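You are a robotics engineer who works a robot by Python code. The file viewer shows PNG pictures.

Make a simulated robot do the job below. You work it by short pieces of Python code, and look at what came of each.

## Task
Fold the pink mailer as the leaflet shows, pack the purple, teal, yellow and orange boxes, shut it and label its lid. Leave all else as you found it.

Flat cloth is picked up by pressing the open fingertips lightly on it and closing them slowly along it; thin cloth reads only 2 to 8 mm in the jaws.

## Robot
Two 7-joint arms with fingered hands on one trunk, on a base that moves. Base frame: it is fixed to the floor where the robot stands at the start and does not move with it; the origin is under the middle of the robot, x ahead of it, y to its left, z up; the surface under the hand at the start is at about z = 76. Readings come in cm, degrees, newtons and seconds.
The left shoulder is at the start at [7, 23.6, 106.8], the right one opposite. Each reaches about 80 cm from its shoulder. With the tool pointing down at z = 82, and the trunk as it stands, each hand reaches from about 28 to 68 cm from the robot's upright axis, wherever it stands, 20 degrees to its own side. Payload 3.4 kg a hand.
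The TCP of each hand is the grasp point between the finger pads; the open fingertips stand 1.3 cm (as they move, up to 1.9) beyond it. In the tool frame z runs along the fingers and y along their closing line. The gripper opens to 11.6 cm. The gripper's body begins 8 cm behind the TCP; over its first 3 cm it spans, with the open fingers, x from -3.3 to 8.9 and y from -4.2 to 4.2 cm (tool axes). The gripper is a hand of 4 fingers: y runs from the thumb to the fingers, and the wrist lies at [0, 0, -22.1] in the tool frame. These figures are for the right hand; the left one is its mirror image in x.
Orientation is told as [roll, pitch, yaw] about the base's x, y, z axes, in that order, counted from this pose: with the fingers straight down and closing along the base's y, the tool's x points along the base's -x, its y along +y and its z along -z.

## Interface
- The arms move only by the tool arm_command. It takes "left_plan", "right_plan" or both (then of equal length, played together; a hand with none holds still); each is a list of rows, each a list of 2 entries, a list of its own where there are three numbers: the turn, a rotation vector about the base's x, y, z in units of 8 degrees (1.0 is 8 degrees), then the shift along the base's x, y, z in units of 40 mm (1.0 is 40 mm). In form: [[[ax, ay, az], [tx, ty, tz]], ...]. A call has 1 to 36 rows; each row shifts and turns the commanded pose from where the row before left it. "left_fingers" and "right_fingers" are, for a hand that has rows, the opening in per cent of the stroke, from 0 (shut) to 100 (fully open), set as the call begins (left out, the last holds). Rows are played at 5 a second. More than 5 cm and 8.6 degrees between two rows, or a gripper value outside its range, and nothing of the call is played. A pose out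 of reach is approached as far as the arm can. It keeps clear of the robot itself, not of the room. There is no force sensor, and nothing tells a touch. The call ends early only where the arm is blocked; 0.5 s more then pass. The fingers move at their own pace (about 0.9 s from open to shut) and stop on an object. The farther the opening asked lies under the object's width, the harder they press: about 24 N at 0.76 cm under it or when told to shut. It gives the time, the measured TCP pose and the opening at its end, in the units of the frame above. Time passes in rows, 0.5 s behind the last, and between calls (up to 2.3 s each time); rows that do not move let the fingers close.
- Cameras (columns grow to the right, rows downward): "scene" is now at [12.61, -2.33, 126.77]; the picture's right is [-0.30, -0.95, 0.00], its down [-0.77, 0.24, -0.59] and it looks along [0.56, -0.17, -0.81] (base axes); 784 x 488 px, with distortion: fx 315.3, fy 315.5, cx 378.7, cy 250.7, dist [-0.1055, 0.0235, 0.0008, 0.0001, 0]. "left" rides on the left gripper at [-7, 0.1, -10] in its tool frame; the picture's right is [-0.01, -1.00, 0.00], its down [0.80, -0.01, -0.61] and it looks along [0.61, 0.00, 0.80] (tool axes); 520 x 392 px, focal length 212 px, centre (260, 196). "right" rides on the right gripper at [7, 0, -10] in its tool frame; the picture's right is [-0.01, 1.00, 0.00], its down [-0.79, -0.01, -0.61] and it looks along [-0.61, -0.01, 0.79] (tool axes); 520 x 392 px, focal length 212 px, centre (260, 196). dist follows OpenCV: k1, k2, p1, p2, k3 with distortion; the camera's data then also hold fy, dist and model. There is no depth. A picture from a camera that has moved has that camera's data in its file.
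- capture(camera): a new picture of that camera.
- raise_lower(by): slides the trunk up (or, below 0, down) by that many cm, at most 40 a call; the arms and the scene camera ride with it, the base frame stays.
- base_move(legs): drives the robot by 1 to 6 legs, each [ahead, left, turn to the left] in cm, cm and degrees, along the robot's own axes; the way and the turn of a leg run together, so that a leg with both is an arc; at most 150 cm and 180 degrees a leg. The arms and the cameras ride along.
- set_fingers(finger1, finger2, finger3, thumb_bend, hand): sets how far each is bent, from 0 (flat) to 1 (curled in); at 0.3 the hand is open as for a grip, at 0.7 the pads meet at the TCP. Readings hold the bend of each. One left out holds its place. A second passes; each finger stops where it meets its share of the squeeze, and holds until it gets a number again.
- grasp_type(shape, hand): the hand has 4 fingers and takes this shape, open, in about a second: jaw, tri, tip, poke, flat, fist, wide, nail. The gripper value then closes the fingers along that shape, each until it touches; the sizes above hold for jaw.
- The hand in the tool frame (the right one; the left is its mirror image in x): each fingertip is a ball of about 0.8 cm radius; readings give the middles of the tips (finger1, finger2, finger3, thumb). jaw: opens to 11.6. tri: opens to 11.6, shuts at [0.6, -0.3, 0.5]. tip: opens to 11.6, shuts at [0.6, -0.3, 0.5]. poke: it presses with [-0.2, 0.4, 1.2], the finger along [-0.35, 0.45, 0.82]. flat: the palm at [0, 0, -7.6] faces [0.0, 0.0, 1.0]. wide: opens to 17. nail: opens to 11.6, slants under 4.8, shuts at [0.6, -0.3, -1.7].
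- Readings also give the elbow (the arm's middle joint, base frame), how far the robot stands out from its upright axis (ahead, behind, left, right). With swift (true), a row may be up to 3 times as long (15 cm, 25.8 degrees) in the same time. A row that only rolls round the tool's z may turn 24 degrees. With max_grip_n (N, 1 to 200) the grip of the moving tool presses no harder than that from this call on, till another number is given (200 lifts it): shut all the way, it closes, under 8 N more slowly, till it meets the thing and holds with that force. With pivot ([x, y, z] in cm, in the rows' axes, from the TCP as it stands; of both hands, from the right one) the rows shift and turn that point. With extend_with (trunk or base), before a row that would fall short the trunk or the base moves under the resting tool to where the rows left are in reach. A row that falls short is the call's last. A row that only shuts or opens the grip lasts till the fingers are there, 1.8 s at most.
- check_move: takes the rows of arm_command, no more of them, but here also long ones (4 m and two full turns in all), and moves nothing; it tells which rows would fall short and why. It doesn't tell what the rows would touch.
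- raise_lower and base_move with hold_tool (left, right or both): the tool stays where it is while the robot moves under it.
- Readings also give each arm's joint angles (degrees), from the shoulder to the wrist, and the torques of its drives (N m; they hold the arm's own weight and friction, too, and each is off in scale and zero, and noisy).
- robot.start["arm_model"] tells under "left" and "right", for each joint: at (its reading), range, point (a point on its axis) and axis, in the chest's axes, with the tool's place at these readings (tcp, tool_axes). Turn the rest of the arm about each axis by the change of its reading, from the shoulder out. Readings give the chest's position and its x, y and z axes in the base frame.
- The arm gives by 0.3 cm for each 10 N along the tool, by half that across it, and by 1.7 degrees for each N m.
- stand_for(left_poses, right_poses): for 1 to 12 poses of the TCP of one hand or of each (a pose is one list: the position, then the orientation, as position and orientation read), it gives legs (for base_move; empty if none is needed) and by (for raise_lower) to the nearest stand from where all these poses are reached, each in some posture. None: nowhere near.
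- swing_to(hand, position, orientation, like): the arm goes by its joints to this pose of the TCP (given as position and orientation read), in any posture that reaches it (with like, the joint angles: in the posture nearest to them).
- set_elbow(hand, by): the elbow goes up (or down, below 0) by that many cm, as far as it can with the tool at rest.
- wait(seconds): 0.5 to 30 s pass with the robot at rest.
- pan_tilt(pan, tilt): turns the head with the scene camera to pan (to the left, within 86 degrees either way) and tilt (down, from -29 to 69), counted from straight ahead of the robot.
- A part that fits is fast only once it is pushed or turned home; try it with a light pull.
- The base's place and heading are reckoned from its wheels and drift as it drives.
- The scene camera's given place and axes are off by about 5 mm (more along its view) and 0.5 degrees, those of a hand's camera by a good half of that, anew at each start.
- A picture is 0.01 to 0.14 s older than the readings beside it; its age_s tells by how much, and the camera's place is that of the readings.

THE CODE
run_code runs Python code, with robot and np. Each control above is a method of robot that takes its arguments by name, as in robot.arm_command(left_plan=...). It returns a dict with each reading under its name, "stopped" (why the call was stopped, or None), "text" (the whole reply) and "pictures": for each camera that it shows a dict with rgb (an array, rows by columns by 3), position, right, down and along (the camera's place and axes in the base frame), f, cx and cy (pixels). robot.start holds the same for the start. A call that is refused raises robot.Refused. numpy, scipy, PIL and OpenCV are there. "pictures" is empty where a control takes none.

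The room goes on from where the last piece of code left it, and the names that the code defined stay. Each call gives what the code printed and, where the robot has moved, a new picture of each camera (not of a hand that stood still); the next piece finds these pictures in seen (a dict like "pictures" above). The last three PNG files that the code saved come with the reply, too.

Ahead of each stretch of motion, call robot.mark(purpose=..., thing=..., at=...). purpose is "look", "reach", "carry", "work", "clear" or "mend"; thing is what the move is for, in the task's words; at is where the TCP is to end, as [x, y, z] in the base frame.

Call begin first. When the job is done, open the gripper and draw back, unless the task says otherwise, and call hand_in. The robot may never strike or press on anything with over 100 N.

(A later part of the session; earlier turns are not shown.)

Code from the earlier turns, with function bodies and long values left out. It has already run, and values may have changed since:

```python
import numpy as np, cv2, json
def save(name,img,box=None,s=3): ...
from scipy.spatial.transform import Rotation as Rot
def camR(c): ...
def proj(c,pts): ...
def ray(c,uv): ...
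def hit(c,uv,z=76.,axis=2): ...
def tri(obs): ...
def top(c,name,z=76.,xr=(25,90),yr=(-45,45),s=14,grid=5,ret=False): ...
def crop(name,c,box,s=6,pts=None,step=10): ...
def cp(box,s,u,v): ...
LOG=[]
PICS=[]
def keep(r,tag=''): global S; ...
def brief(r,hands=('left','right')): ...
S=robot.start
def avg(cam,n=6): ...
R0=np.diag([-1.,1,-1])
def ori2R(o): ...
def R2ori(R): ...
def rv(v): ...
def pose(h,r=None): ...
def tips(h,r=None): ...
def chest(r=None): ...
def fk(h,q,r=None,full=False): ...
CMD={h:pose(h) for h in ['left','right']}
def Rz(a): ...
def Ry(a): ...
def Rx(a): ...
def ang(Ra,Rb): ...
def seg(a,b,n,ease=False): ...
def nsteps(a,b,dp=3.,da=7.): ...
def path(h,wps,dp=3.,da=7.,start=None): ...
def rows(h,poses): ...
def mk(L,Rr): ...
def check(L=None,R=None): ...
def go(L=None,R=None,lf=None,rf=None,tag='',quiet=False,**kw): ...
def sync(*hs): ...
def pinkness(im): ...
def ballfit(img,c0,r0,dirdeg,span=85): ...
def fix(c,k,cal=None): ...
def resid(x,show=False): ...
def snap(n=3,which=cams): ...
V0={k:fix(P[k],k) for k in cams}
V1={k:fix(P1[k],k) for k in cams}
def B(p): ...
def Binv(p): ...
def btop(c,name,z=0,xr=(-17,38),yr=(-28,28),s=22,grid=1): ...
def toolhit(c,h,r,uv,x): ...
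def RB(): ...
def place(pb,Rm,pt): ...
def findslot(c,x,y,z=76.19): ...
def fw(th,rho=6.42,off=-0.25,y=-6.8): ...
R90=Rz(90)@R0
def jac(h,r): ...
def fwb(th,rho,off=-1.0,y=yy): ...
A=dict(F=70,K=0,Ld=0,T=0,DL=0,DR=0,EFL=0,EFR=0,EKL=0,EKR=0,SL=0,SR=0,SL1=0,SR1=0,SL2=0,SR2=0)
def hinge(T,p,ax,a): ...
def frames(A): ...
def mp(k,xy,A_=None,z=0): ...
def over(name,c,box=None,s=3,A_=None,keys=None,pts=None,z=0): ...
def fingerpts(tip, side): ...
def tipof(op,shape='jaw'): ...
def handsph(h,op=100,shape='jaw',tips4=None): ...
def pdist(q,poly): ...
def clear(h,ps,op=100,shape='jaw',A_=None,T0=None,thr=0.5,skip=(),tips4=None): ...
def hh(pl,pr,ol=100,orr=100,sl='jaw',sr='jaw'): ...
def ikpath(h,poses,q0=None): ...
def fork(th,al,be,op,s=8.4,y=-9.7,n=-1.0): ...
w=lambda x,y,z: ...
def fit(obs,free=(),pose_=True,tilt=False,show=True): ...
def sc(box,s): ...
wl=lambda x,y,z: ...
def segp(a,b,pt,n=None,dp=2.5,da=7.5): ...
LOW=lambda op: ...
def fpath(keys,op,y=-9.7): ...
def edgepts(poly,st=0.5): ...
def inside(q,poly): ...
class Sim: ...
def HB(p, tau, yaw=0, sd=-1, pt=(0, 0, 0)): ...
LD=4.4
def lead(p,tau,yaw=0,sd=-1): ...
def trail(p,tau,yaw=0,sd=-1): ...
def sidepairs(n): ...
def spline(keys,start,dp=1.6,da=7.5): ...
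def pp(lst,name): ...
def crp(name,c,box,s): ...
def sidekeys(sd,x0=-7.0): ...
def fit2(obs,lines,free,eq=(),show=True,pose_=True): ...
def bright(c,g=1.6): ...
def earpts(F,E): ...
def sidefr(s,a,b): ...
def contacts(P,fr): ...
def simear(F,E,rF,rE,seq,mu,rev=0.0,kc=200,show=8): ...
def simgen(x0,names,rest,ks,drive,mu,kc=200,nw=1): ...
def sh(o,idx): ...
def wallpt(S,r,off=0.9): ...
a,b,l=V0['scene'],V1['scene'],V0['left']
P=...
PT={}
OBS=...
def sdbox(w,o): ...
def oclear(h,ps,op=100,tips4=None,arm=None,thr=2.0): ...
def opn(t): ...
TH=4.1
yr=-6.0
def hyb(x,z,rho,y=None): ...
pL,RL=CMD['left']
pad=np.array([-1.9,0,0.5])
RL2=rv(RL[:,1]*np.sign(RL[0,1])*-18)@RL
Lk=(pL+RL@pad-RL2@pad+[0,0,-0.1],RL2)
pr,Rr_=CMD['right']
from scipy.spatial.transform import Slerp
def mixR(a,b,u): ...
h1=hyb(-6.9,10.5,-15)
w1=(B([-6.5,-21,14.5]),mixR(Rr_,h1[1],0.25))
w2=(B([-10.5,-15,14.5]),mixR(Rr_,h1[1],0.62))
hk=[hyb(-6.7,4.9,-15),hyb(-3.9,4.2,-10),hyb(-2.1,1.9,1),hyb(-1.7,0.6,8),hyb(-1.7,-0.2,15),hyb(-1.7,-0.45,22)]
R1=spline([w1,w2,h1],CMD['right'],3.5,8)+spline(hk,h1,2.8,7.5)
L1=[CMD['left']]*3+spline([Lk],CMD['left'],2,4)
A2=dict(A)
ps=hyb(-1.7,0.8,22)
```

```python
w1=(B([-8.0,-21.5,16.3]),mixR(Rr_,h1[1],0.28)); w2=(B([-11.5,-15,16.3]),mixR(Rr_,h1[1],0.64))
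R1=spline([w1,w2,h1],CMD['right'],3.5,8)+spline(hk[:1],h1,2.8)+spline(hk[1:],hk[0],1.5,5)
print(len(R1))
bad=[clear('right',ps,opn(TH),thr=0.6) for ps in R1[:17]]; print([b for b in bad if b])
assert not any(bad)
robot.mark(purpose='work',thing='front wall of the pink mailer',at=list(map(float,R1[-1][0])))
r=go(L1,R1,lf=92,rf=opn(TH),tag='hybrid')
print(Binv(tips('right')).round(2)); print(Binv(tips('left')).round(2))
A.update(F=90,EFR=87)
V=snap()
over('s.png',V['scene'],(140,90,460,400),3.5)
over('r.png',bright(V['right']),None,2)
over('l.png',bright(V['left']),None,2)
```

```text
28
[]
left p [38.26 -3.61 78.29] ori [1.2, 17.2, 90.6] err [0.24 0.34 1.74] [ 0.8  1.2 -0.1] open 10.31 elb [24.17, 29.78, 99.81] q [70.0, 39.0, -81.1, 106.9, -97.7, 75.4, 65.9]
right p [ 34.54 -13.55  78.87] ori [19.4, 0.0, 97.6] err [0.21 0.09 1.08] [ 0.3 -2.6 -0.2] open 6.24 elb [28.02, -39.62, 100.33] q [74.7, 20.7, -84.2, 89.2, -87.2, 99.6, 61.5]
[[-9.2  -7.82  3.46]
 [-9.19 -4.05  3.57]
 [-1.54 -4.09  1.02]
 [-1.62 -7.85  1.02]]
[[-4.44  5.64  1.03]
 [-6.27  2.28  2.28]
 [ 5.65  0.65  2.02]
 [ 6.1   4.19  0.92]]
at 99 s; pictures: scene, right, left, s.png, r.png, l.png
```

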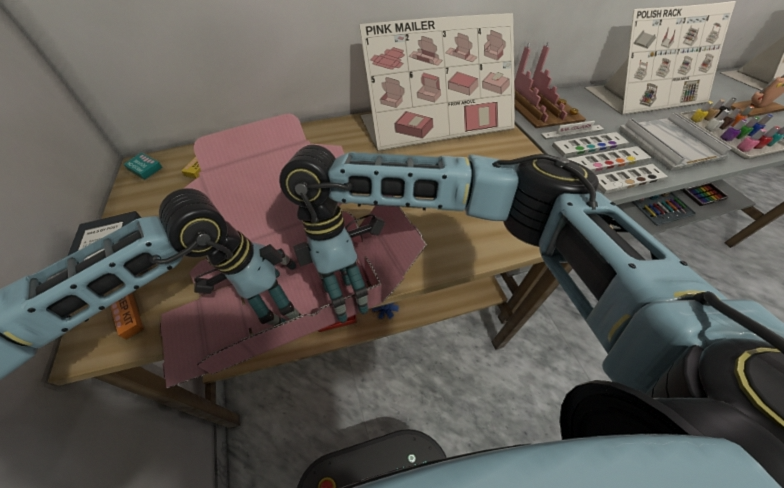

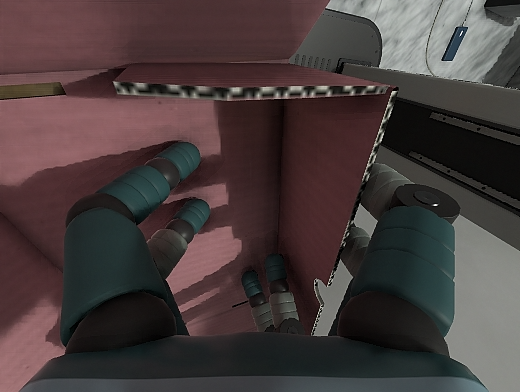

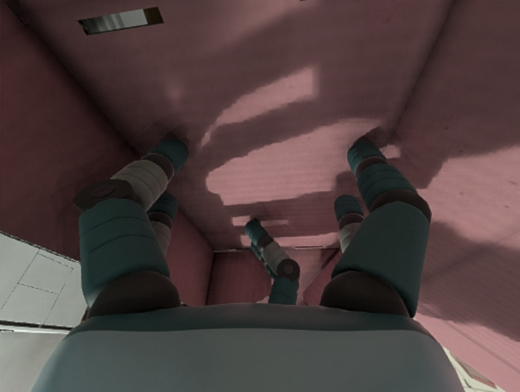

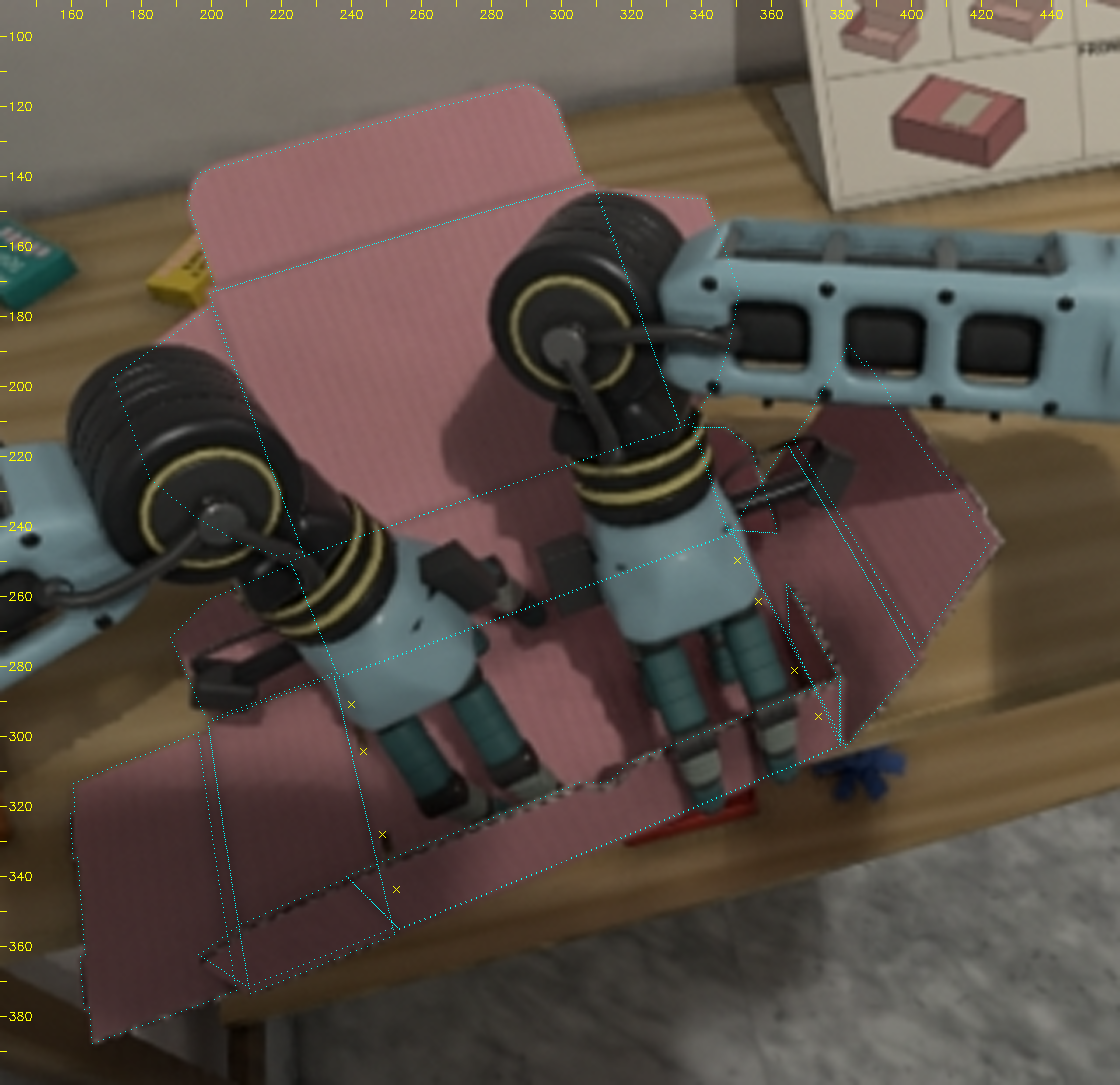

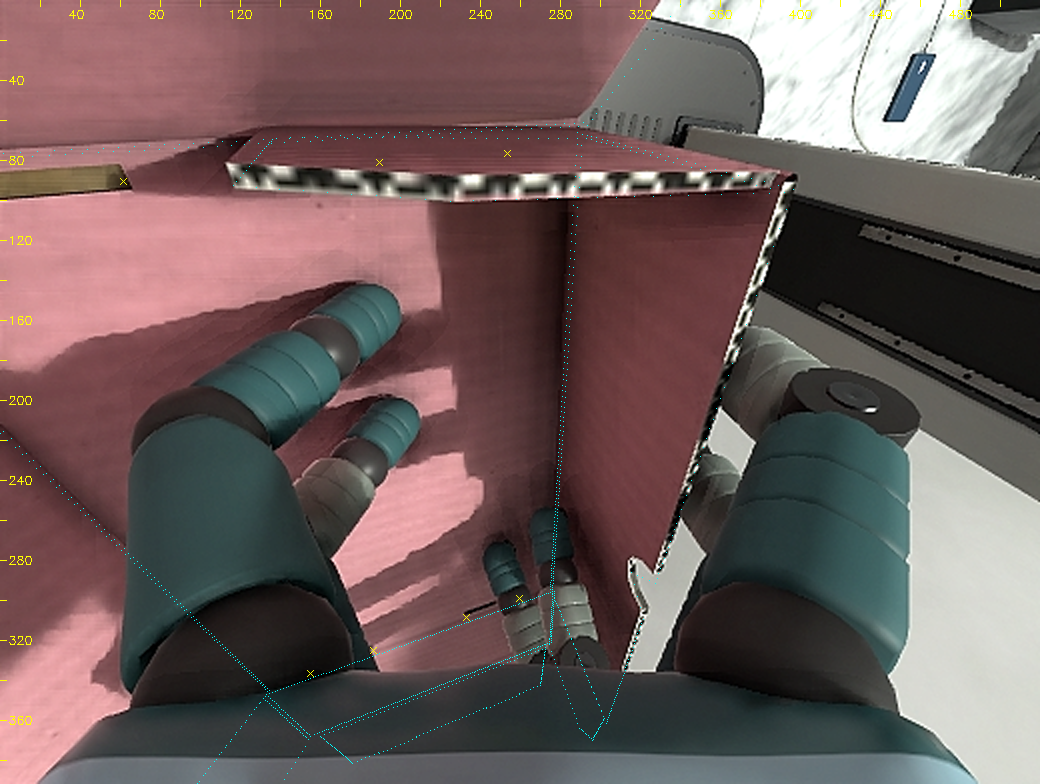

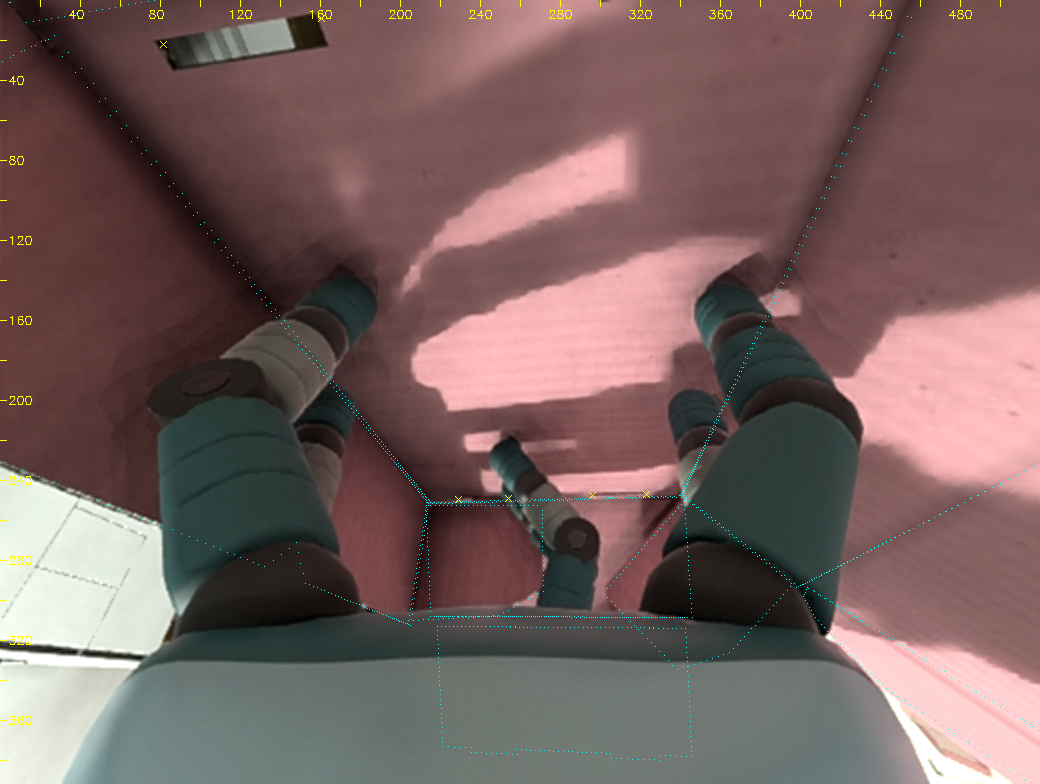

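```python
def lead(p,tau,yaw=0,sd=-1): return HB(p,tau,yaw,sd,(0,LD,0.5))
def trail(p,tau,yaw=0,sd=-1): return HB(p,tau,yaw,sd,(0,-0.8,0.5))
def LH(p,tau,yaw=0,pt=(0,0,0)): return place(p,RB()@Rz(yaw)@Rx(-tau)@Rz(180)@R0,pt)
def earp(K,E,u,v,off=0.9,back=True):
    K_,E_=np.radians([K,E]); U=np.array([np.cos(K_),0,np.sin(K_)]); Nn=np.array([-np.sin(K_),0,np.cos(K_)]); Y=np.array([0,1.,0])
    q=np.array([7.65,11.55,-0.09])+u*U+v*(np.cos(E_)*Y+np.sin(E_)*Nn)-off*(np.cos(E_)*Nn-np.sin(E_)*Y)
    if not back: q[0]*=-1
    return q
upA=(-1.9,0.85,0.5)
fk_=[LH(p,48,y) for p,y in (((-12.0,18.6,4.6),-12),((-10.4,17.6,4.0),-10),((-8,17.4,4),-6),((-5.5,16,4),-3),((-3.2,14.2,4),0),((-1.0,12.3,4),0),((-.9,10.2,4),0),((-1.6,8.7,4),0))]
fb=[LH(p,t,y) for p,t,y in (((-.5,11.2,4),48,0),((0,14.8,4),50,2),((4,19.5,3.8),54,6),((9.5,21.3,3.0),57,10),((14.3,21.0,2.4),58,12))]
Kk=47
bk=[LH((13.4,17.6,2.6),58,12,upA)]+[LH(earp(Kk+dk,E,u,v),t,y,upA) for E,dk,u,v,t,y in ((8,0,4.7,6.0,58,12),(30,3,4.3,5.9,55,12),(55,4,3.9,5.8,52,12),(80,2,3.5,5.7,48,14),(100,0,3.3,5.7,44,18),(116,0,3.2,5.7,40,20))]
keysL=fk_+fb+bk
pl0=pose('left')
tr=[(B([-0.5,7.5,8.5]),mixR(CMD['left'][1],fk_[0][1],0.2)),(B([-4.5,13,11.0]),mixR(CMD['left'][1],fk_[0][1],0.5)),(B([-11,18.2,9.5]),mixR(CMD['left'][1],fk_[0][1],0.85))]
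La=spline(tr+fk_[:1],CMD['left'],4.0,8.3); Lb=spline(fk_[1:]+fb,fk_[0],3.0); Lc=spline(bk,fb[-1],3.0)
print(len(La),len(Lb),len(Lc))
ik=ikpath('left',La+Lb+Lc); pr=pose('right')
for i,(ps,(q,el,wr,e)) in enumerate(zip(La+Lb+Lc,ik)):
    print(i,Binv(ps[0]).round(1),'q',q[4:].round(0),'el',el.round(0),oclear('left',ps,1,arm=(el,wr)),'|',hh(ps,pr,1,opn(TH)),'|',clear('left',ps,1,thr=0.4,skip=('EFL',) if i>=len(La) else ()))
```

```text
13 17 7
0 [-0.4  4.6  3. ] q [-95.  75.  69.] el [ 23.  31. 100.]  | block-block 3.2 | 
1 [-0.4  6.   5.8] q [-90.  77.  72.] el [ 22.  32. 101.]  | f2prox-block 5.1 | 
2 [-0.5  7.5  8.5] q [-84.  79.  75.] el [ 21.  34. 102.]  | f2mid-block 5.7 | 
3 [-1.5  8.9  9.1] q [-81.  79.  79.] el [ 20.  35. 102.] wall/elbow 1.1 | f2tip-block 6.8 | 
4 [-2.5 10.3  9.8] q [-77.  78.  83.] el [ 18.  36. 102.] wall/elbow -0.3 | f2tip-block 8.0 | 
5 [-3.5 11.6 10.4] q [-74.  77.  87.] el [ 16.  38. 103.] wall/elbow -1.6 | f2tip-block 9.4 | 
6 [-4.5 13.  11. ] q [-70.  75.  90.] el [ 14.  39. 103.] wall/elbow -2.8 | f2tip-block 10.8 | 
7 [-6.1 14.3 10.6] q [-67.  72.  93.] el [ 12.  40. 104.] wall/elbow -4.0 | f2tip-block 12.5 | 
8 [-7.8 15.6 10.2] q [-63.  68.  96.] el [  9.  41. 105.] wall/elbow -5.0 | f2tip-block 14.3 | 
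9 [-9.4 16.9  9.9] q [-59.  64.  97.] el [  6.  42. 106.] wall/elbow -5.7 | f2tip-block 16.1 | 
10 [-11.   18.2   9.5] q [-55.  60.  97.] el [  3.  42. 107.] wall/elbow -6.0 | f2tip-block 18.0 | 
11 [-11.5  18.4   7. ] q [-54.  55.  97.] el [  3.  42. 108.] wall/elbow -6.0 | f2tip-block 18.9 | 
12 [-12.   18.6   4.6] q [-53.  50.  97.] el [  2.  42. 107.] wall/elbow -6.1 | f2tip-f2mid 19.7 | 
13 [-10.4  17.6   4. ] q [-55.  48. 101.] el [  4.  42. 106.] wall/elbow -6.0 | f2prox-block 18.6 | 
14 [-8.  17.4  4. ] q [-56.  46. 104.] el [  5.  42. 106.] wall/elbow -5.9 | f2prox-block 17.9 | 
15 [-5.5 16.   4. ] q [-59.  45. 110.] el [  6.  42. 105.] wall/elbow -5.6 | f2prox-block 16.2 | 
16 [-3.2 14.2  4. ] q [-64.  43. 118.] el [  8.  41. 103.] wall/elbow -5.0 | f2prox-block 14.5 | 
17 [-1.  12.3  4. ] q [-66.  45. 121.] el [ 11.  40. 102.] wall/elbow -4.0 | f1prox-block 12.6 | 
18 [-0.9 10.2  4. ] q [-70.  44. 126.] el [ 12.  39. 101.] wall/elbow -3.4 | f1prox-block 10.6 | 
19 [-1.6  8.7  4. ] q [-73.  42. 130.] el [ 13.  39. 101.] wall/elbow -3.0 | f1prox-block 9.2 | 
20 [-0.5 11.2  4. ] q [-68.  45. 123.] el [ 12.  40. 102.] wall/elbow -3.6 | f1prox-block 11.5 | 
21 [-0.2 13.   4. ] q [-64.  44. 119.] el [ 11.  40. 102.] wall/elbow -4.1 | f1prox-block 13.4 | 
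22 [ 0.  14.8  4. ] q [-59.  44. 114.] el [  9.  41. 103.] wall/elbow -4.6 | f1mid-block 15.1 | 
23 [ 1.3 16.4  3.9] q [-54.  45. 109.] el [  9.  41. 103.] wall/elbow -4.7 | f1mid-block 16.7 | 
24 [ 2.7 17.9  3.9] q [-50.  46. 104.] el [  9.  41. 103.] wall/elbow -4.8 | f1tip-block 18.3 | 
25 [ 4.  19.5  3.8] q [-46.  47. 100.] el [  9.  41. 103.] wall/elbow -4.8 | f1tip-block 19.9 | 
26 [ 6.8 20.4  3.4] q [-43.  49.  97.] el [ 10.  40. 102.] wall/elbow -4.2 | f1tip-block 21.5 | 
27 [ 9.5 21.3  3. ] q [-41.  51.  94.] el [ 11.  40. 101.] orange/thprox 1.4 wall/elbow -3.6 | f1tip-f3prox 23.1 | 
28 [11.9 21.2  2.7] q [-41.  52.  94.] el [ 13.  39. 100.] label/block 0.1 orange/thprox 1.5 wall/elbow -2.6 | f1tip-f3prox 23.7 | 
29 [14.3 21.   2.4] q [-42.  54.  94.] el [15. 37. 99.] disp/block 0.7 label/block -0.5 orange/thprox 1.6 wall/elbow -1.4 | f1tip-f3prox 24.6 | 
30 [15.1 18.9  2.1] q [-43.  52.  96.] el [16. 37. 99.] disp/block -0.3 label/neck -0.4 wall/elbow -0.5 | f1tip-f3prox 23.0 | 
31 [12.6 18.9  2.9] q [-43.  49.  97.] el [ 14.  38. 100.] label/block 1.2 wall/elbow -2.0 | f1tip-f3prox 21.9 | EKL/f1mid^-0.4 EKL/f1tip_-0.8 EKL/thmid_0.1 EKL/thtip_0.0
32 [10.4 18.4  4.2] q [-48.  46. 105.] el [ 13.  39. 101.] wall/elbow -3.1 | f1tip-f3prox 20.5 | EKL/f2tip_0.3 EKL/f3tip_0.3
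33 [ 8.5 16.9  5.2] q [-55.  44. 115.] el [ 12.  40. 102.] wall/elbow -3.6 | f1tip-block 18.3 | EKL/f3mid^0.3 EKL/f3tip^0.1
34 [ 7.4 14.8  5.8] q [-67.  42. 130.] el [ 12.  40. 103.] wall/elbow -3.5 | f1mid-block 15.8 | 
35 [ 7.2 12.9  6. ] q [-79.  42. 148.] el [ 14.  39. 103.] wall/elbow -3.1 | f1prox-block 13.6 | 
36 [ 7.2 11.4  5.9] q [-88.  45. 159.] el [ 15.  38. 103.] wall/elbow -2.2 | f1prox-block 12.0 |
at 99 s; pictures: none, as the robot has not moved
```

```python
for i,e in enumerate(LOG):
    tag,r=(e[0],e[1]) if isinstance(e,(tuple,list)) else ('',e)
    print(i,tag,r.get('clock'),'L',r['left_position'],'R',r['right_position'],'elL',r['left_elbow'],'elR',r['right_elbow'],r.get('base'))
print([k for k in S.keys()])
```

```text
0 base 1.8 L [55.39, 3.84, 98.73] R [49.26, -37.37, 97.7] elL [33.5, 21.58, 108.64] elR [25.89, -52.66, 107.09] None
1 nail 2.7 L [55.39, 3.8, 98.73] R [49.26, -37.4, 97.69] elL [33.5, 21.58, 108.64] elR [25.89, -52.66, 107.09] None
2 hover 6.9 L [52.96, -2.87, 81.02] R [35.9, -14.07, 82.02] elL [33.29, 20.84, 103.34] elR [31.63, -44.46, 103.91] None
3 touch 8.5 L [53.51, -3.42, 77.6] R [38.33, -15.28, 75.9] elL [33.39, 19.52, 101.56] elR [30.7, -45.26, 101.22] None
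4 scoop front 10.7 L [53.56, -3.45, 77.61] R [40.04, -15.26, 78.67] elL [33.31, 19.61, 101.43] elR [30.78, -45.39, 102.53] None
5 scoop front 2 12.6 L [53.55, -3.41, 77.63] R [39.57, -14.24, 76.05] elL [33.21, 19.21, 101.48] elR [31.58, -43.93, 101.45] None
6 lift front 14.5 L [53.42, -3.43, 77.61] R [40.04, -14.15, 77.46] elL [33.21, 19.21, 101.48] elR [31.33, -44.26, 102.2] None
7 ready drag 16.0 L [53.37, -3.4, 77.64] R [38.22, -14.27, 78.94] elL [33.42, 19.69, 101.41] elR [31.84, -43.78, 102.17] None
8 drag 17.7 L [38.9, -3.52, 77.45] R [23.67, -14.3, 78.94] elL [18.61, 19.75, 101.89] elR [16.72, -43.77, 101.98] None
9 drag 2 22.0 L [39.95, -1.88, 77.53] R [23.69, -14.28, 78.92] elL [18.61, 20.29, 100.8] elR [17.02, -43.48, 102.04] None
10 drag 3 24.5 L [41.45, -2.03, 77.38] R [23.68, -14.32, 78.92] elL [18.74, 18.9, 100.92] elR [17.02, -43.48, 102.04] None
11 drag 4 26.7 L [30.49, -2.07, 77.14] R [23.69, -14.28, 78.93] elL [16.64, 25.31, 99.93] elR [17.02, -43.48, 102.04] None
12 hold F 28.9 L [42.89, -3.72, 77.34] R [23.64, -14.29, 78.94] elL [18.94, 15.68, 101.7] elR [17.02, -43.48, 102.04] None
13 F 33.1 L [42.94, -3.87, 77.4] R [32.65, -14.51, 81.21] elL [19.29, 15.67, 101.67] elR [16.88, -44.68, 103.79] None
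14 F back 34.6 L [42.94, -3.86, 77.37] R [30.39, -14.55, 78.75] elL [19.16, 15.92, 101.51] elR [16.77, -44.51, 103.02] None
15 fwd 38.2 L [42.99, -3.86, 77.41] R [30.45, -14.48, 78.71] elL [27.77, 22.72, 100.03] elR [26.89, -43.38, 101.4] None
16 hold F2 40.1 L [48.66, -3.66, 77.38] R [30.4, -14.52, 78.61] elL [28.66, 19.19, 100.6] elR [26.89, -43.38, 101.4] None
17 F2 in 42.8 L [48.66, -3.8, 77.46] R [40.14, -14.41, 80.18] elL [28.71, 18.96, 100.71] elR [26.7, -44.5, 103.53] None
18 F2 out 44.7 L [48.71, -3.81, 77.43] R [33.18, -14.64, 80.53] elL [28.65, 19.45, 100.82] elR [26.65, -44.66, 102.67] None
19 pre seesaw 50.5 L [25.77, -12.98, 79.59] R [55.38, -30.64, 81.75] elL [28.88, 17.44, 100.34] elR [21.75, -49.42, 97.19] None
20 jaw 51.4 L [25.6, -12.8, 79.64] R [55.17, -30.53, 82.36] elL [28.88, 17.44, 100.34] elR [21.91, -49.16, 97.38] None
21 seesaw 53.5 L [24.1, -12.79, 77.51] R [55.65, -28.66, 80.49] elL [28.53, 17.74, 99.32] elR [22.5, -48.03, 96.57] None
22 under lid 57.2 L [30.64, -14.09, 76.08] R [55.93, -18.46, 80.55] elL [29.14, 16.15, 100.66] elR [23.73, -45.5, 95.73] None
23 K1 60.6 L [30.79, -14.08, 76.17] R [47.43, -19.42, 85.45] elL [29.14, 16.15, 100.66] elR [19.88, -47.81, 92.33] None
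24 K2 63.3 L [30.83, -14.14, 75.97] R [39.49, -19.77, 81.89] elL [29.14, 16.15, 100.66] elR [13.66, -53.06, 92.58] None
25 crease 67.3 L [30.81, -14.1, 75.96] R [39.41, -19.4, 81.91] elL [29.14, 16.15, 100.66] elR [13.42, -52.77, 92.71] None
26 K3 72.6 L [38.05, -4.13, 77.4] R [52.06, -30.73, 83.36] elL [27.12, 24.68, 101.02] elR [24.65, -43.95, 95.49] None
27 earsR 79.5 L [38.13, -3.92, 77.36] R [28.79, -32.49, 81.21] elL [27.46, 24.56, 100.88] elR [2.95, -60.06, 107.86] None
28 setf 81.9 L [38.17, -3.93, 77.33] R [28.92, -32.43, 81.01] elL [27.46, 24.56, 100.88] elR [2.59, -60.43, 107.63] None
29 sideR1 86.6 L [38.44, -4.33, 77.46] R [35.26, -20.74, 83.26] elL [27.25, 24.52, 100.68] elR [11.55, -57.92, 102.01] None
30 overR 89.8 L [38.41, -4.08, 77.18] R [40.81, -16.39, 82.54] elL [27.11, 24.54, 100.76] elR [19.62, -52.51, 99.46] None
31 backR 93.0 L [38.36, -4.08, 77.2] R [39.45, -28.04, 87.73] elL [27.02, 24.45, 100.9] elR [15.37, -56.02, 101.19] None
32 hybrid 99.2 L [38.26, -3.61, 78.29] R [34.54, -13.55, 78.87] elL [24.17, 29.78, 99.81] elR [28.02, -39.62, 100.33] None
['stopped', 'text', 'clock', 'left_position', 'left_orientation', 'left_opening', 'left_shape', 'left_bend', 'left_fingertips', 'left_joint angles', 'left_joint torques', 'left_elbow', 'right_position', 'right_orientation', 'right_opening', 'right_shape', 'right_bend', 'right_fingertips', 'right_joint angles', 'right_joint torques', 'right_elbow', "left joints allow a turn about the tool's z of", "right joints allow a turn about the tool's z of", 'trunk travel left (down, up)', 'robot x, y, heading', 'stands out', 'chest position', 'chest axes', 'head pan, tilt', 'pictures']
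at 99 s; pictures: none, as the robot has not moved
```

```python
print(S['stands out'],S['robot x, y, heading'])
fb=[LH(p,t,y) for p,t,y in (((-.5,11.2,4),48,0),((0,14.8,4),48,3),((4,19.5,3.8),48,9),((9.5,21.6,3.2),48,15),((14.6,21.2,2.5),48,20))]
Kk=47
bk=[LH((13.2,17.4,2.3),48,20,upA)]+[LH(earp(Kk+dk,E,u,v),t,y,upA) for E,dk,u,v,t,y in ((10,0,4.2,6.0,48,20),(32,3,4.0,5.9,48,18),(57,4,3.7,5.8,46,16),(82,2,3.4,5.7,43,16),(102,0,3.2,5.7,40,18),(118,0,3.2,5.7,36,20))]
Lb=spline(fk_[1:]+fb,fk_[0],3.0); Lc=spline(bk,fb[-1],3.0)
sh_=np.array([0,10.,0])
pre=seg(pose('left'),(pose('left')[0]+sh_,pose('left')[1]),10)
ik=ikpath('left',pre+[(p+sh_,R) for p,R in La+Lb+Lc])[10:]
for i,(ps,(q,el,wr,e)) in enumerate(zip(La+Lb+Lc,ik)):
    if i%3==0 or i>26: print(i,Binv(ps[0]).round(1),'q',q.round(0),'el',(el-sh_).round(0),oclear('left',ps,1,arm=(el-sh_,wr-sh_)),'|',clear('left',ps,1,thr=0.6,skip=('EFL',) if i>=len(La) else ()))
ikr=ikpath('right',seg(pose('right'),(pose('right')[0]+sh_,pose('right')[1]),10)); print(ikr[-1][0].round(0),ikr[-1][1]-sh_)
t=(0.85,0.85)
sm=Sim(A,['K','EKL','DL'],['K','EKL','DL','Ld']); sm.run('left',[(k,t) for k in fb[-2:]+bk])
sm=Sim(A,['EFL'],['F','EFL']); sm.run('left',[(k,t) for k in fk_+fb[:3]])
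```

```text
[52.1, 26.3, 45.0, 37.0] [-4.67, -8.92, 0.1]
0 [-0.4  4.6  3. ] q [ 68.  60. -77. 112. -89.  74.  55.] el [ 17.  27. 102.]  | 
3 [-1.5  8.9  9.1] q [ 71.  69. -72. 112. -73.  80.  63.] el [ 14.  29. 104.]  | 
6 [-4.5 13.  11. ] q [ 69.  82. -71. 115. -62.  80.  72.] el [  8.  31. 106.]  | 
9 [-9.4 16.9  9.9] q [ 64.  98. -75. 120. -50.  74.  77.] el [  1.  32. 108.]  | 
12 [-12.   18.6   4.6] q [ 58. 104. -85. 119. -43.  63.  78.] el [ -1.  32. 109.]  | 
15 [-5.5 16.   4. ] q [ 59.  94. -83. 114. -44.  56.  89.] el [  3.  32. 107.]  | 
18 [-0.9 10.2  4. ] q [ 61.  82. -81. 111. -52.  51. 103.] el [  8.  31. 104.]  | 
21 [-0.2 13.   4. ] q [ 60.  84. -81. 108. -49.  53.  99.] el [  7.  32. 105.]  | 
24 [ 2.7 17.9  3.9] q [ 60.  85. -80.  99. -44.  56.  95.] el [  6.  32. 105.]  | 
27 [ 9.5 21.6  3.2] q [ 62.  77. -79.  82. -43.  58.  95.] el [ 10.  31. 104.]  | 
28 [12.  21.4  2.9] q [ 62.  73. -79.  77. -44.  57.  97.] el [ 12.  30. 103.] label/block 1.7 | EKL/f1tip^0.4
29 [14.6 21.2  2.5] q [ 63.  68. -79.  71. -45.  57.  98.] el [ 13.  29. 102.] disp/block 2.0 label/palm 0.9 | 
30 [14.7 18.9  2. ] q [ 63.  67. -80.  74. -46.  54. 101.] el [ 14.  29. 102.] disp/block 1.6 label/palm 1.6 | table/f3tip 0.4
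31 [11.9 19.1  2.8] q [ 63.  74. -80.  83. -46.  51. 103.] el [ 11.  30. 103.]  | EKL/f1mid^-0.2 EKL/f1tip^-0.7 EKL/thmid_-0.1 EKL/thtip_-0.5
32 [ 9.9 18.5  4.2] q [ 63.  77. -80.  89. -47.  52. 104.] el [ 10.  31. 104.]  | EKL/f2tip_0.0 EKL/f3mid_0.5 EKL/f3tip_0.0
33 [ 8.1 16.9  5.3] q [ 65.  80. -80.  95. -52.  52. 109.] el [  9.  31. 104.]  | EKL/f3tip^0.5
34 [ 7.3 14.7  5.9] q [ 68.  79. -81. 101. -59.  51. 119.] el [  9.  31. 105.]  | 
35 [ 7.1 12.8  6. ] q [ 70.  78. -82. 105. -67.  51. 130.] el [ 10.  31. 105.]  | 
36 [ 7.3 11.2  5.9] q [ 72.  75. -83. 107. -75.  52. 141.] el [ 11.  30. 105.]  | 
[ 75.   0. -85.  70. -88.  99.  63.] [ 28.42352956 -39.94047382 100.70385177]
[14.6 21.2  2.5] K=47 EKL=0 DL=0 |  | mx 0.00
[14.7 18.9  2. ] K=47 EKL=0 DL=0 |  | mx 0.00
[11.9 19.1  2.8] K=51 EKL=19 DL=0 | EKL/f1mid 0.7 | mx 0.00
[ 9.9 18.5  4.2] K=54 EKL=37 DL=0 | EKL/f1mid 1.1 | mx 0.01
[ 8.1 16.9  5.3] K=52 EKL=59 DL=0 | EKL/f1mid 1.2 | mx 0.01
[ 7.3 14.7  5.9] K=48 EKL=82 DL=0 | EKL/f1tip 1.9 | mx 0.01
[ 7.1 12.8  6. ] K=45 EKL=102 DL=0 | EKL/f1tip 2.2 | mx 0.01
[ 7.3 11.2  5.9] K=43 EKL=117 DL=0 | EKL/f1tip 2.3 | mx 0.02
[-10.4  17.6   4. ] EFL=0 | EFL/f3mid 78.1 | mx 0.30
[-8.  17.4  4. ] EFL=27 | EFL/f2tip 1.2 | mx 0.07
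[-5.5 16.   4. ] EFL=59 | EFL/f2tip 1.7 | mx 0.01
[-3.2 14.2  4. ] EFL=83 | EFL/f2tip 1.6 | mx 0.01
[-1.  12.3  4. ] EFL=103 | EFL/f1tip 2.7 | mx 0.02
[-0.9 10.2  4. ] EFL=125 | EFL/f1tip 2.7 | mx 0.02
[-1.6  8.7  4. ] EFL=141 | EFL/f1tip 2.9 | mx 0.02
[-0.5 11.2  4. ] EFL=113 | EFL/f1tip 1.8 | mx 0.02
[ 0.  14.8  4. ] EFL=77 | EFL/f1tip 0.3 | mx 0.01
[ 4.  19.5  3.8] EFL=70 |  | mx 0.00
at 99 s; pictures: none, as the robot has not moved
```

```python
robot.mark(purpose='reach',thing='left ears of the pink mailer',at=list(map(float,pose('left')[0])))
before={h:pose(h) for h in ('left','right')}
r=keep(robot.base_move(legs=[[0,-10,0]],hold_tool='both'),'shiftR')
print(r['stopped'],r['robot x, y, heading'],r['text'][:200])
for h in ('left','right'): print(h,before[h][0],pose(h)[0],CMD[h][0].round(2),r[h+'_orientation'],r[h+'_joint angles'],r[h+'_elbow'])
print(Binv(tips('right')).round(2)); print(Binv(tips('left')).round(2))
V=snap()
over('s.png',V['scene'],(90,90,410,400),3.5)
over('r.png',bright(V['right']),None,2)
over('l.png',bright(V['left']),None,2)
```

```text
None [-4.83, -18.58, 0.0] clock: 101.9
left_position: [38.15, -3.68, 78.18]
left_orientation: [1.4, 17.1, 90.2]
left_opening: 10.37
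left_shape: jaw
left_bend: [0.44, 0.34, 0.34, 0.33]
left_fingertips: [[-1.89, 4.62, 0.58], [1.
left [38.26 -3.61 78.29] [38.15 -3.68 78.18] [38.02 -3.95 76.55] [1.4, 17.1, 90.2] [67.8, 56.1, -78.4, 111.2, -92.3, 75.0, 52.4] [19.08, 25.78, 101.02]
right [ 34.54 -13.55  78.87] [ 34.48 -13.71  78.93] [ 34.33 -13.64  77.79] [20.0, 0.0, 97.5] [75.8, 0.4, -85.1, 70.3, -87.1, 99.1, 63.2] [28.8, -39.91, 100.92]
[[-9.28 -7.96  3.56]
 [-9.25 -4.19  3.67]
 [-1.53 -4.23  0.8 ]
 [-1.52 -7.91  0.82]]
[[-4.54  5.62  0.94]
 [-6.4   2.28  2.18]
 [ 5.51  0.55  1.89]
 [ 5.98  4.03  0.78]]
at 102 s; pictures: scene, right, s.png, r.png, l.png
```

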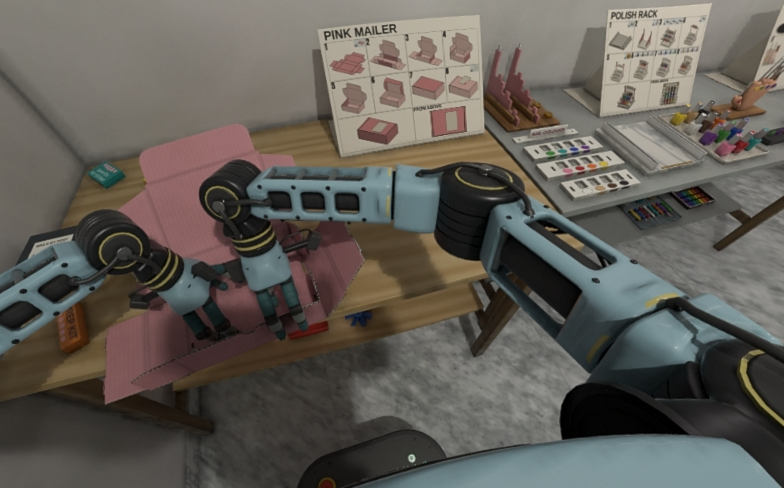

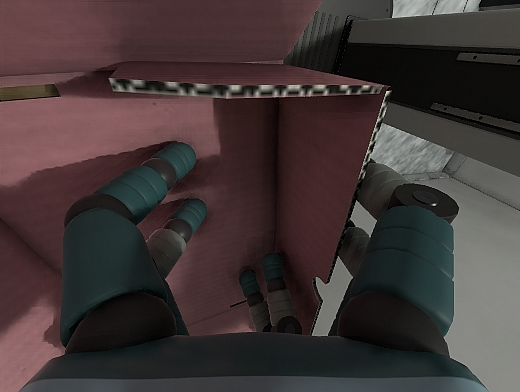

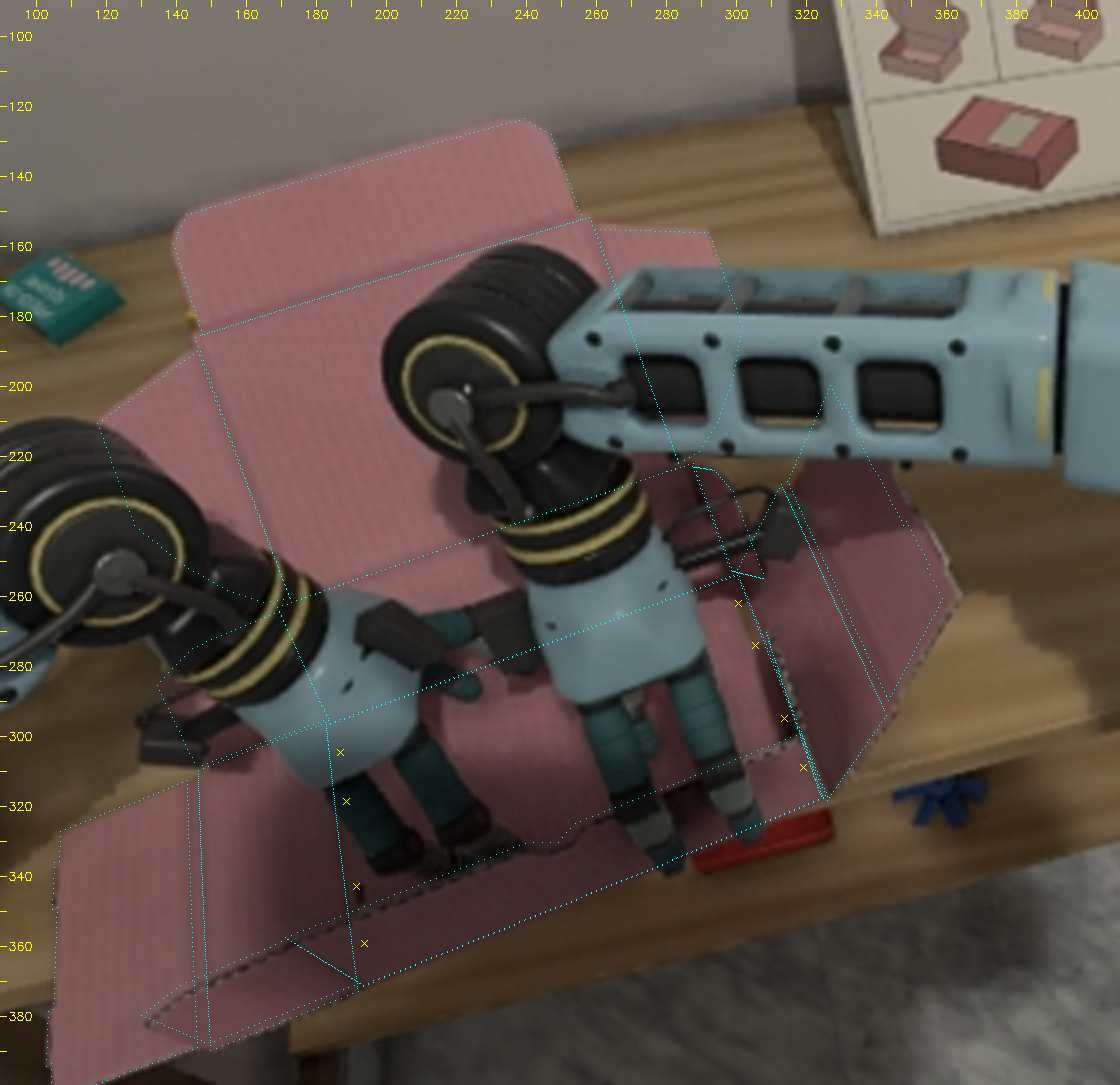

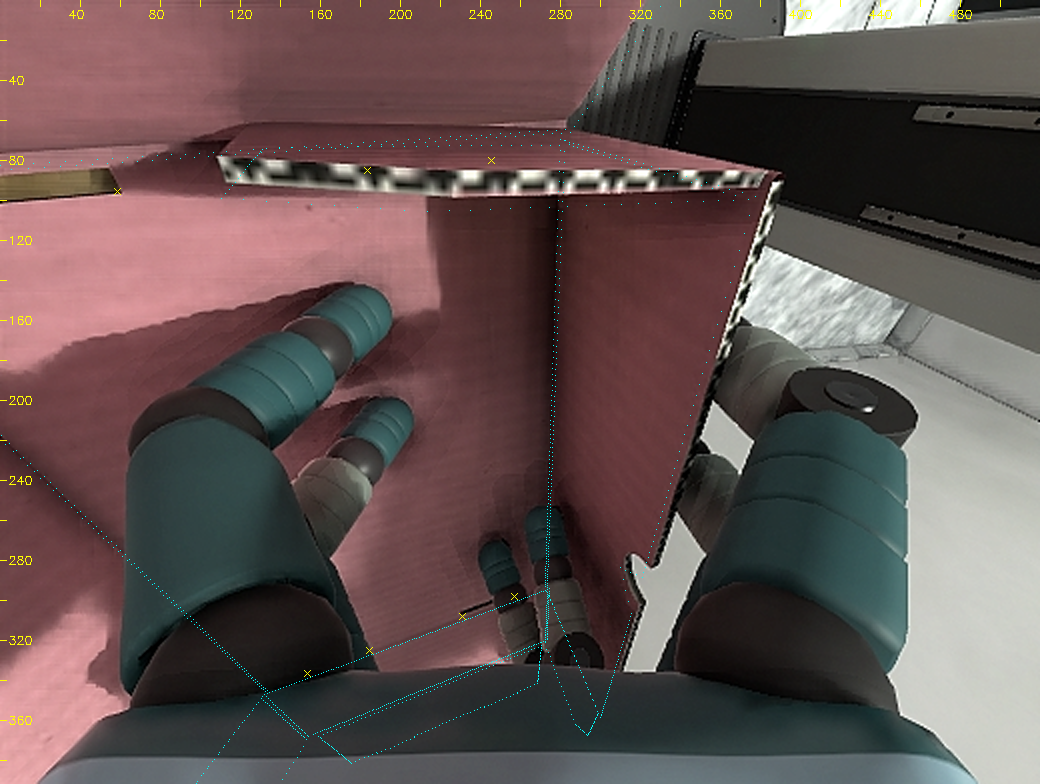

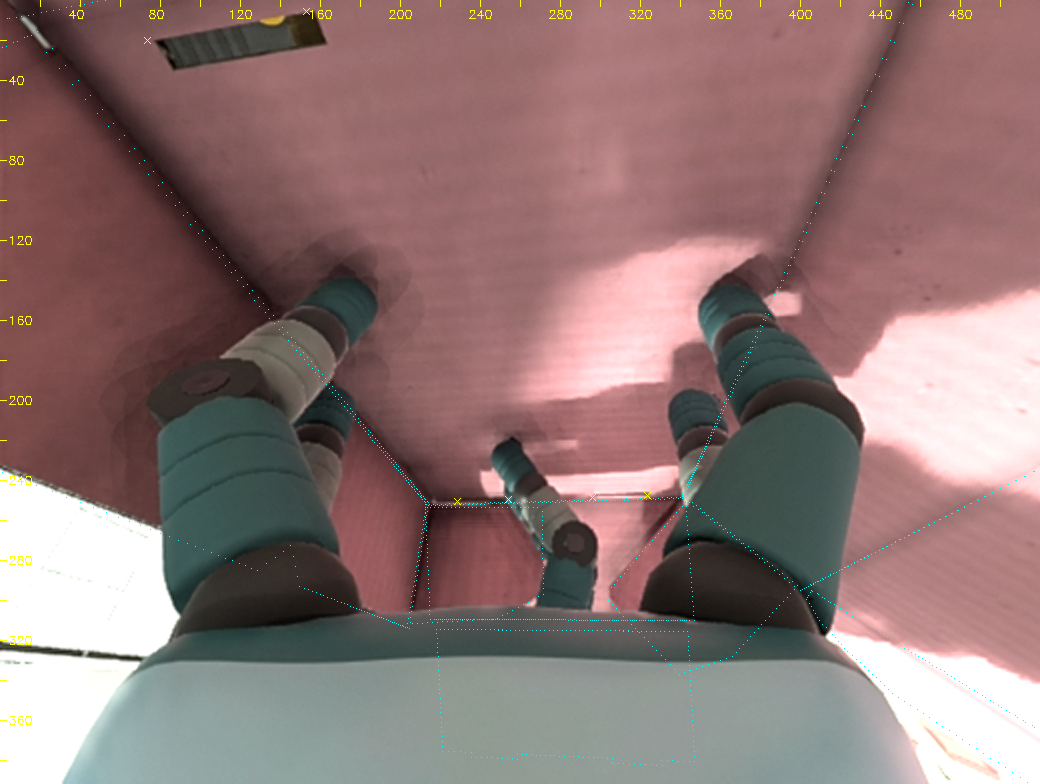

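```python
z=[[[0,0,0],[0,0,0]]]
r=robot.check_move(left_plan=z,right_plan=z); print(r['text'][:600])
print(tips('left').round(1),tips('right').round(1))
print(LOG[-2][1]['right_joint torques'],S['right_joint torques']); print(LOG[-2][1]['right_fingertips'],S['right_fingertips'])
```

```text
every row is in reach
left fingertips at the last pose, as now bent (base frame): [[33.8, -2.1, 77.0], [32.4, -5.7, 78.2], [44.4, -5.8, 77.9], [44.5, -2.3, 76.8]]
right fingertips at the last pose, as now bent (base frame): [[30.9, -16.1, 79.9], [30.4, -12.3, 79.8], [38.1, -11.3, 77.0], [38.6, -15.0, 77.0]]
[[33.5 -2.  77.2]
 [32.1 -5.6 78.4]
 [44.2 -5.7 78.1]
 [44.2 -2.2 77. ]] [[ 30.7 -16.1  79.8]
 [ 30.2 -12.4  79.9]
 [ 37.8 -11.4  77. ]
 [ 38.3 -15.   77.1]]
[0.46, 0.32, -2.59, 1.65, -0.17, -0.91, -0.16] [0.83, -0.27, -2.69, -0.25, -1.5, -2.11, -0.23]
[[1.9, 4.15, 0.58], [-1.87, 4.18, 0.48], [-1.86, -3.88, 0.34], [1.9, -3.81, 0.36]] [[1.9, 4.15, 0.58], [-1.87, 4.18, 0.48], [-1.88, -4.06, 0.53], [1.8, -4.08, 0.5]]
at 102 s; pictures: scene
```

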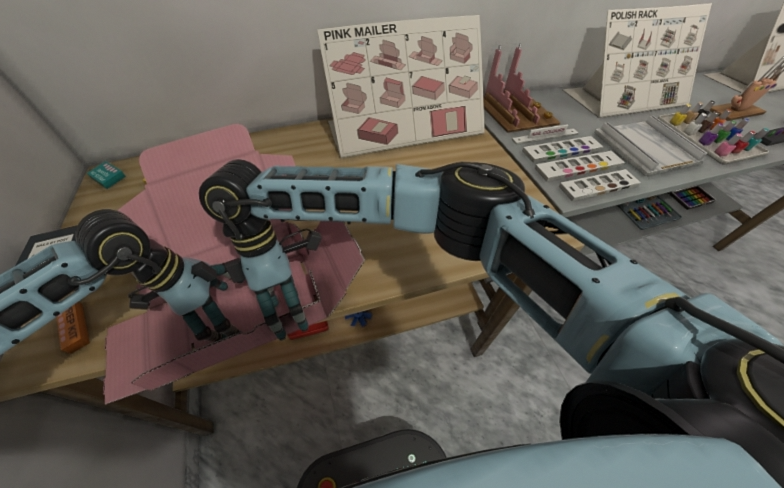

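```python
import re,json
def resync():
    t=robot.check_move(left_plan=[[[0,0,0],[0,0,0]]],right_plan=[[[0,0,0],[0,0,0]]])['text']
    for h in ('left','right'):
        m=re.search(h+r' fingertips[^:]*: (\[\[.*?\]\])',t); T=np.array(json.loads(m.group(1))); p,Rm=pose(h)
        CMD[h]=(p+(T-tips(h)).mean(0),Rm); print(h,'cmd-meas',(T-tips(h)).mean(0).round(2))
resync()
fk_[0]=LH((-13.0,18.4,4.6),48,-10); fk_[1]=LH((-11.0,17.5,4.0),48,-8)
tr=[(B([-0.5,7.5,8.8]),mixR(CMD['left'][1],fk_[0][1],0.2)),(B([-5,13,11.3]),mixR(CMD['left'][1],fk_[0][1],0.5)),(B([-12.4,18.0,9.8]),mixR(CMD['left'][1],fk_[0][1],0.85))]
fb[-2]=LH((9.3,22.2,3.4),48,18); fb[-1]=LH((14.0,21.0,2.6),48,25); bk[0]=LH((13.0,17.4,2.3),48,23,upA)
La=spline(tr+fk_[:1],CMD['left'],4.0,8.3); Lb=spline(fk_[1:]+fb,fk_[0],3.0); Lc=spline(bk,fb[-1],3.0)
for i,ps in enumerate(La[3:]+Lb[-5:]+Lc[:2]): 
    s1,s2=oclear('left',ps,1),clear('left',ps,1,thr=0.7,A_=dict(A,EFL=0 if i<len(La)-3 else 70))
    if s1 or s2: print(i,Binv(ps[0]).round(1),s1,'|',s2)
Rp=spline([hyb(-1.6,-0.55,23,-6.05)],CMD['right'],0.5)
print(len(La),len(Lb),len(Lc),len(Rp)); check(La+Lb,None)
```

```text
left cmd-meas [ 0.28 -0.1  -0.21]
right cmd-meas [ 0.24  0.05 -0.03]
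12 [ 9.3 22.2  3.4] orange/f3prox 1.9 | 
13 [11.7 21.6  3. ]  | EKL/f1tip^0.6
14 [14.  21.   2.6] label/block 1.3 | 
15 [14.4 19.   2. ]  | EKL/f1mid_0.4 table/f3tip 0.4
16 [11.9 19.1  2.8]  | EKL/f1mid^-0.2 EKL/f1tip^-0.7 EKL/thmid_-0.1 EKL/thtip_-0.5
13 18 7 3
every row is in reach
left fingertips at the last pose, as now bent (base frame): [[50.1, 11.7, 81.9], [53.7, 13.1, 83.0], [49.4, 19.8, 74.0], [46.2, 17.8, 74.0]]
at 102 s; pictures: scene
```

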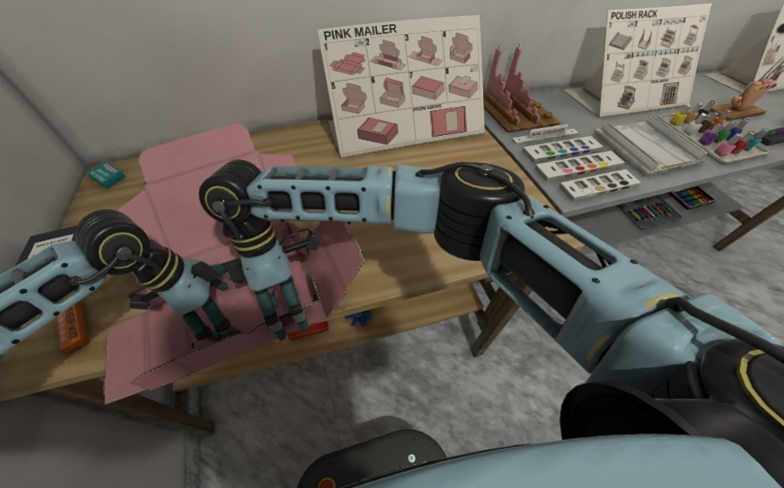

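```python
robot.mark(purpose='work',thing='base of the pink mailer (hold)',at=list(map(float,Rp[-1][0])))
r=go(None,Rp,tag='press')
print(Binv(tips('right')).round(2))
Lb=spline(fk_[1:]+fb[:3],fk_[0],3.0)
robot.mark(purpose='work',thing='front left ear of the pink mailer',at=list(map(float,Lb[-1][0])))
r=go(La+Lb,None,lf=1,tag='earFL')
print(Binv(tips('right')).round(2))
A['EFL']=70
V=snap()
over('s.png',V['scene'],(90,90,410,400),3.5)
over('r.png',bright(V['right']),None,2)
over('l.png',bright(V['left'],1.3),None,2)
```

```text
left p [38.36 -3.6  78.13] ori [1.1, 17.1, 90.1] err [-0.07  0.18  0.16] [ 0.  -0.3 -0. ] open 10.69 elb [19.08, 25.98, 100.85] q [67.9, 56.2, -78.3, 111.7, -92.7, 75.0, 52.7]
right p [ 34.55 -13.38  78.43] ori [22.0, 0.4, 98.0] err [0.08 0.3  0.68] [-0.3 -1.   0.2] open 4.57 elb [28.9, -39.3, 100.41] q [75.3, -0.9, -85.3, 67.8, -86.3, 100.0, 61.6]
[[-8.12 -7.65  3.05]
 [-8.24 -3.89  2.94]
 [-2.67 -3.94  0.9 ]
 [-2.52 -7.64  0.96]]
left p [39.92 13.12 79.96] ori [48.5, 0.2, -163.0] err [-0.17  0.24 -0.08] [-0.4 -0.3  0.2] open 0.0 elb [6.48, 31.8, 105.04] q [57.3, 86.2, -77.4, 97.4, -42.6, 55.7, 93.5]
right p [ 34.61 -13.31  78.59] ori [21.8, 0.1, 98.0] err [0.14 0.37 0.84] [ 0.1 -1.2  0.2] open 4.4 elb [28.72, -39.27, 100.43] q [75.2, -0.5, -85.3, 68.1, -86.5, 99.7, 61.5]
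[[-8.26 -7.64  3.03]
 [-8.19 -3.78  3.03]
 [-2.71 -3.87  1.04]
 [-2.61 -7.56  1.15]]
at 109 s; pictures: scene, right, left, s.png, r.png, l.png
```

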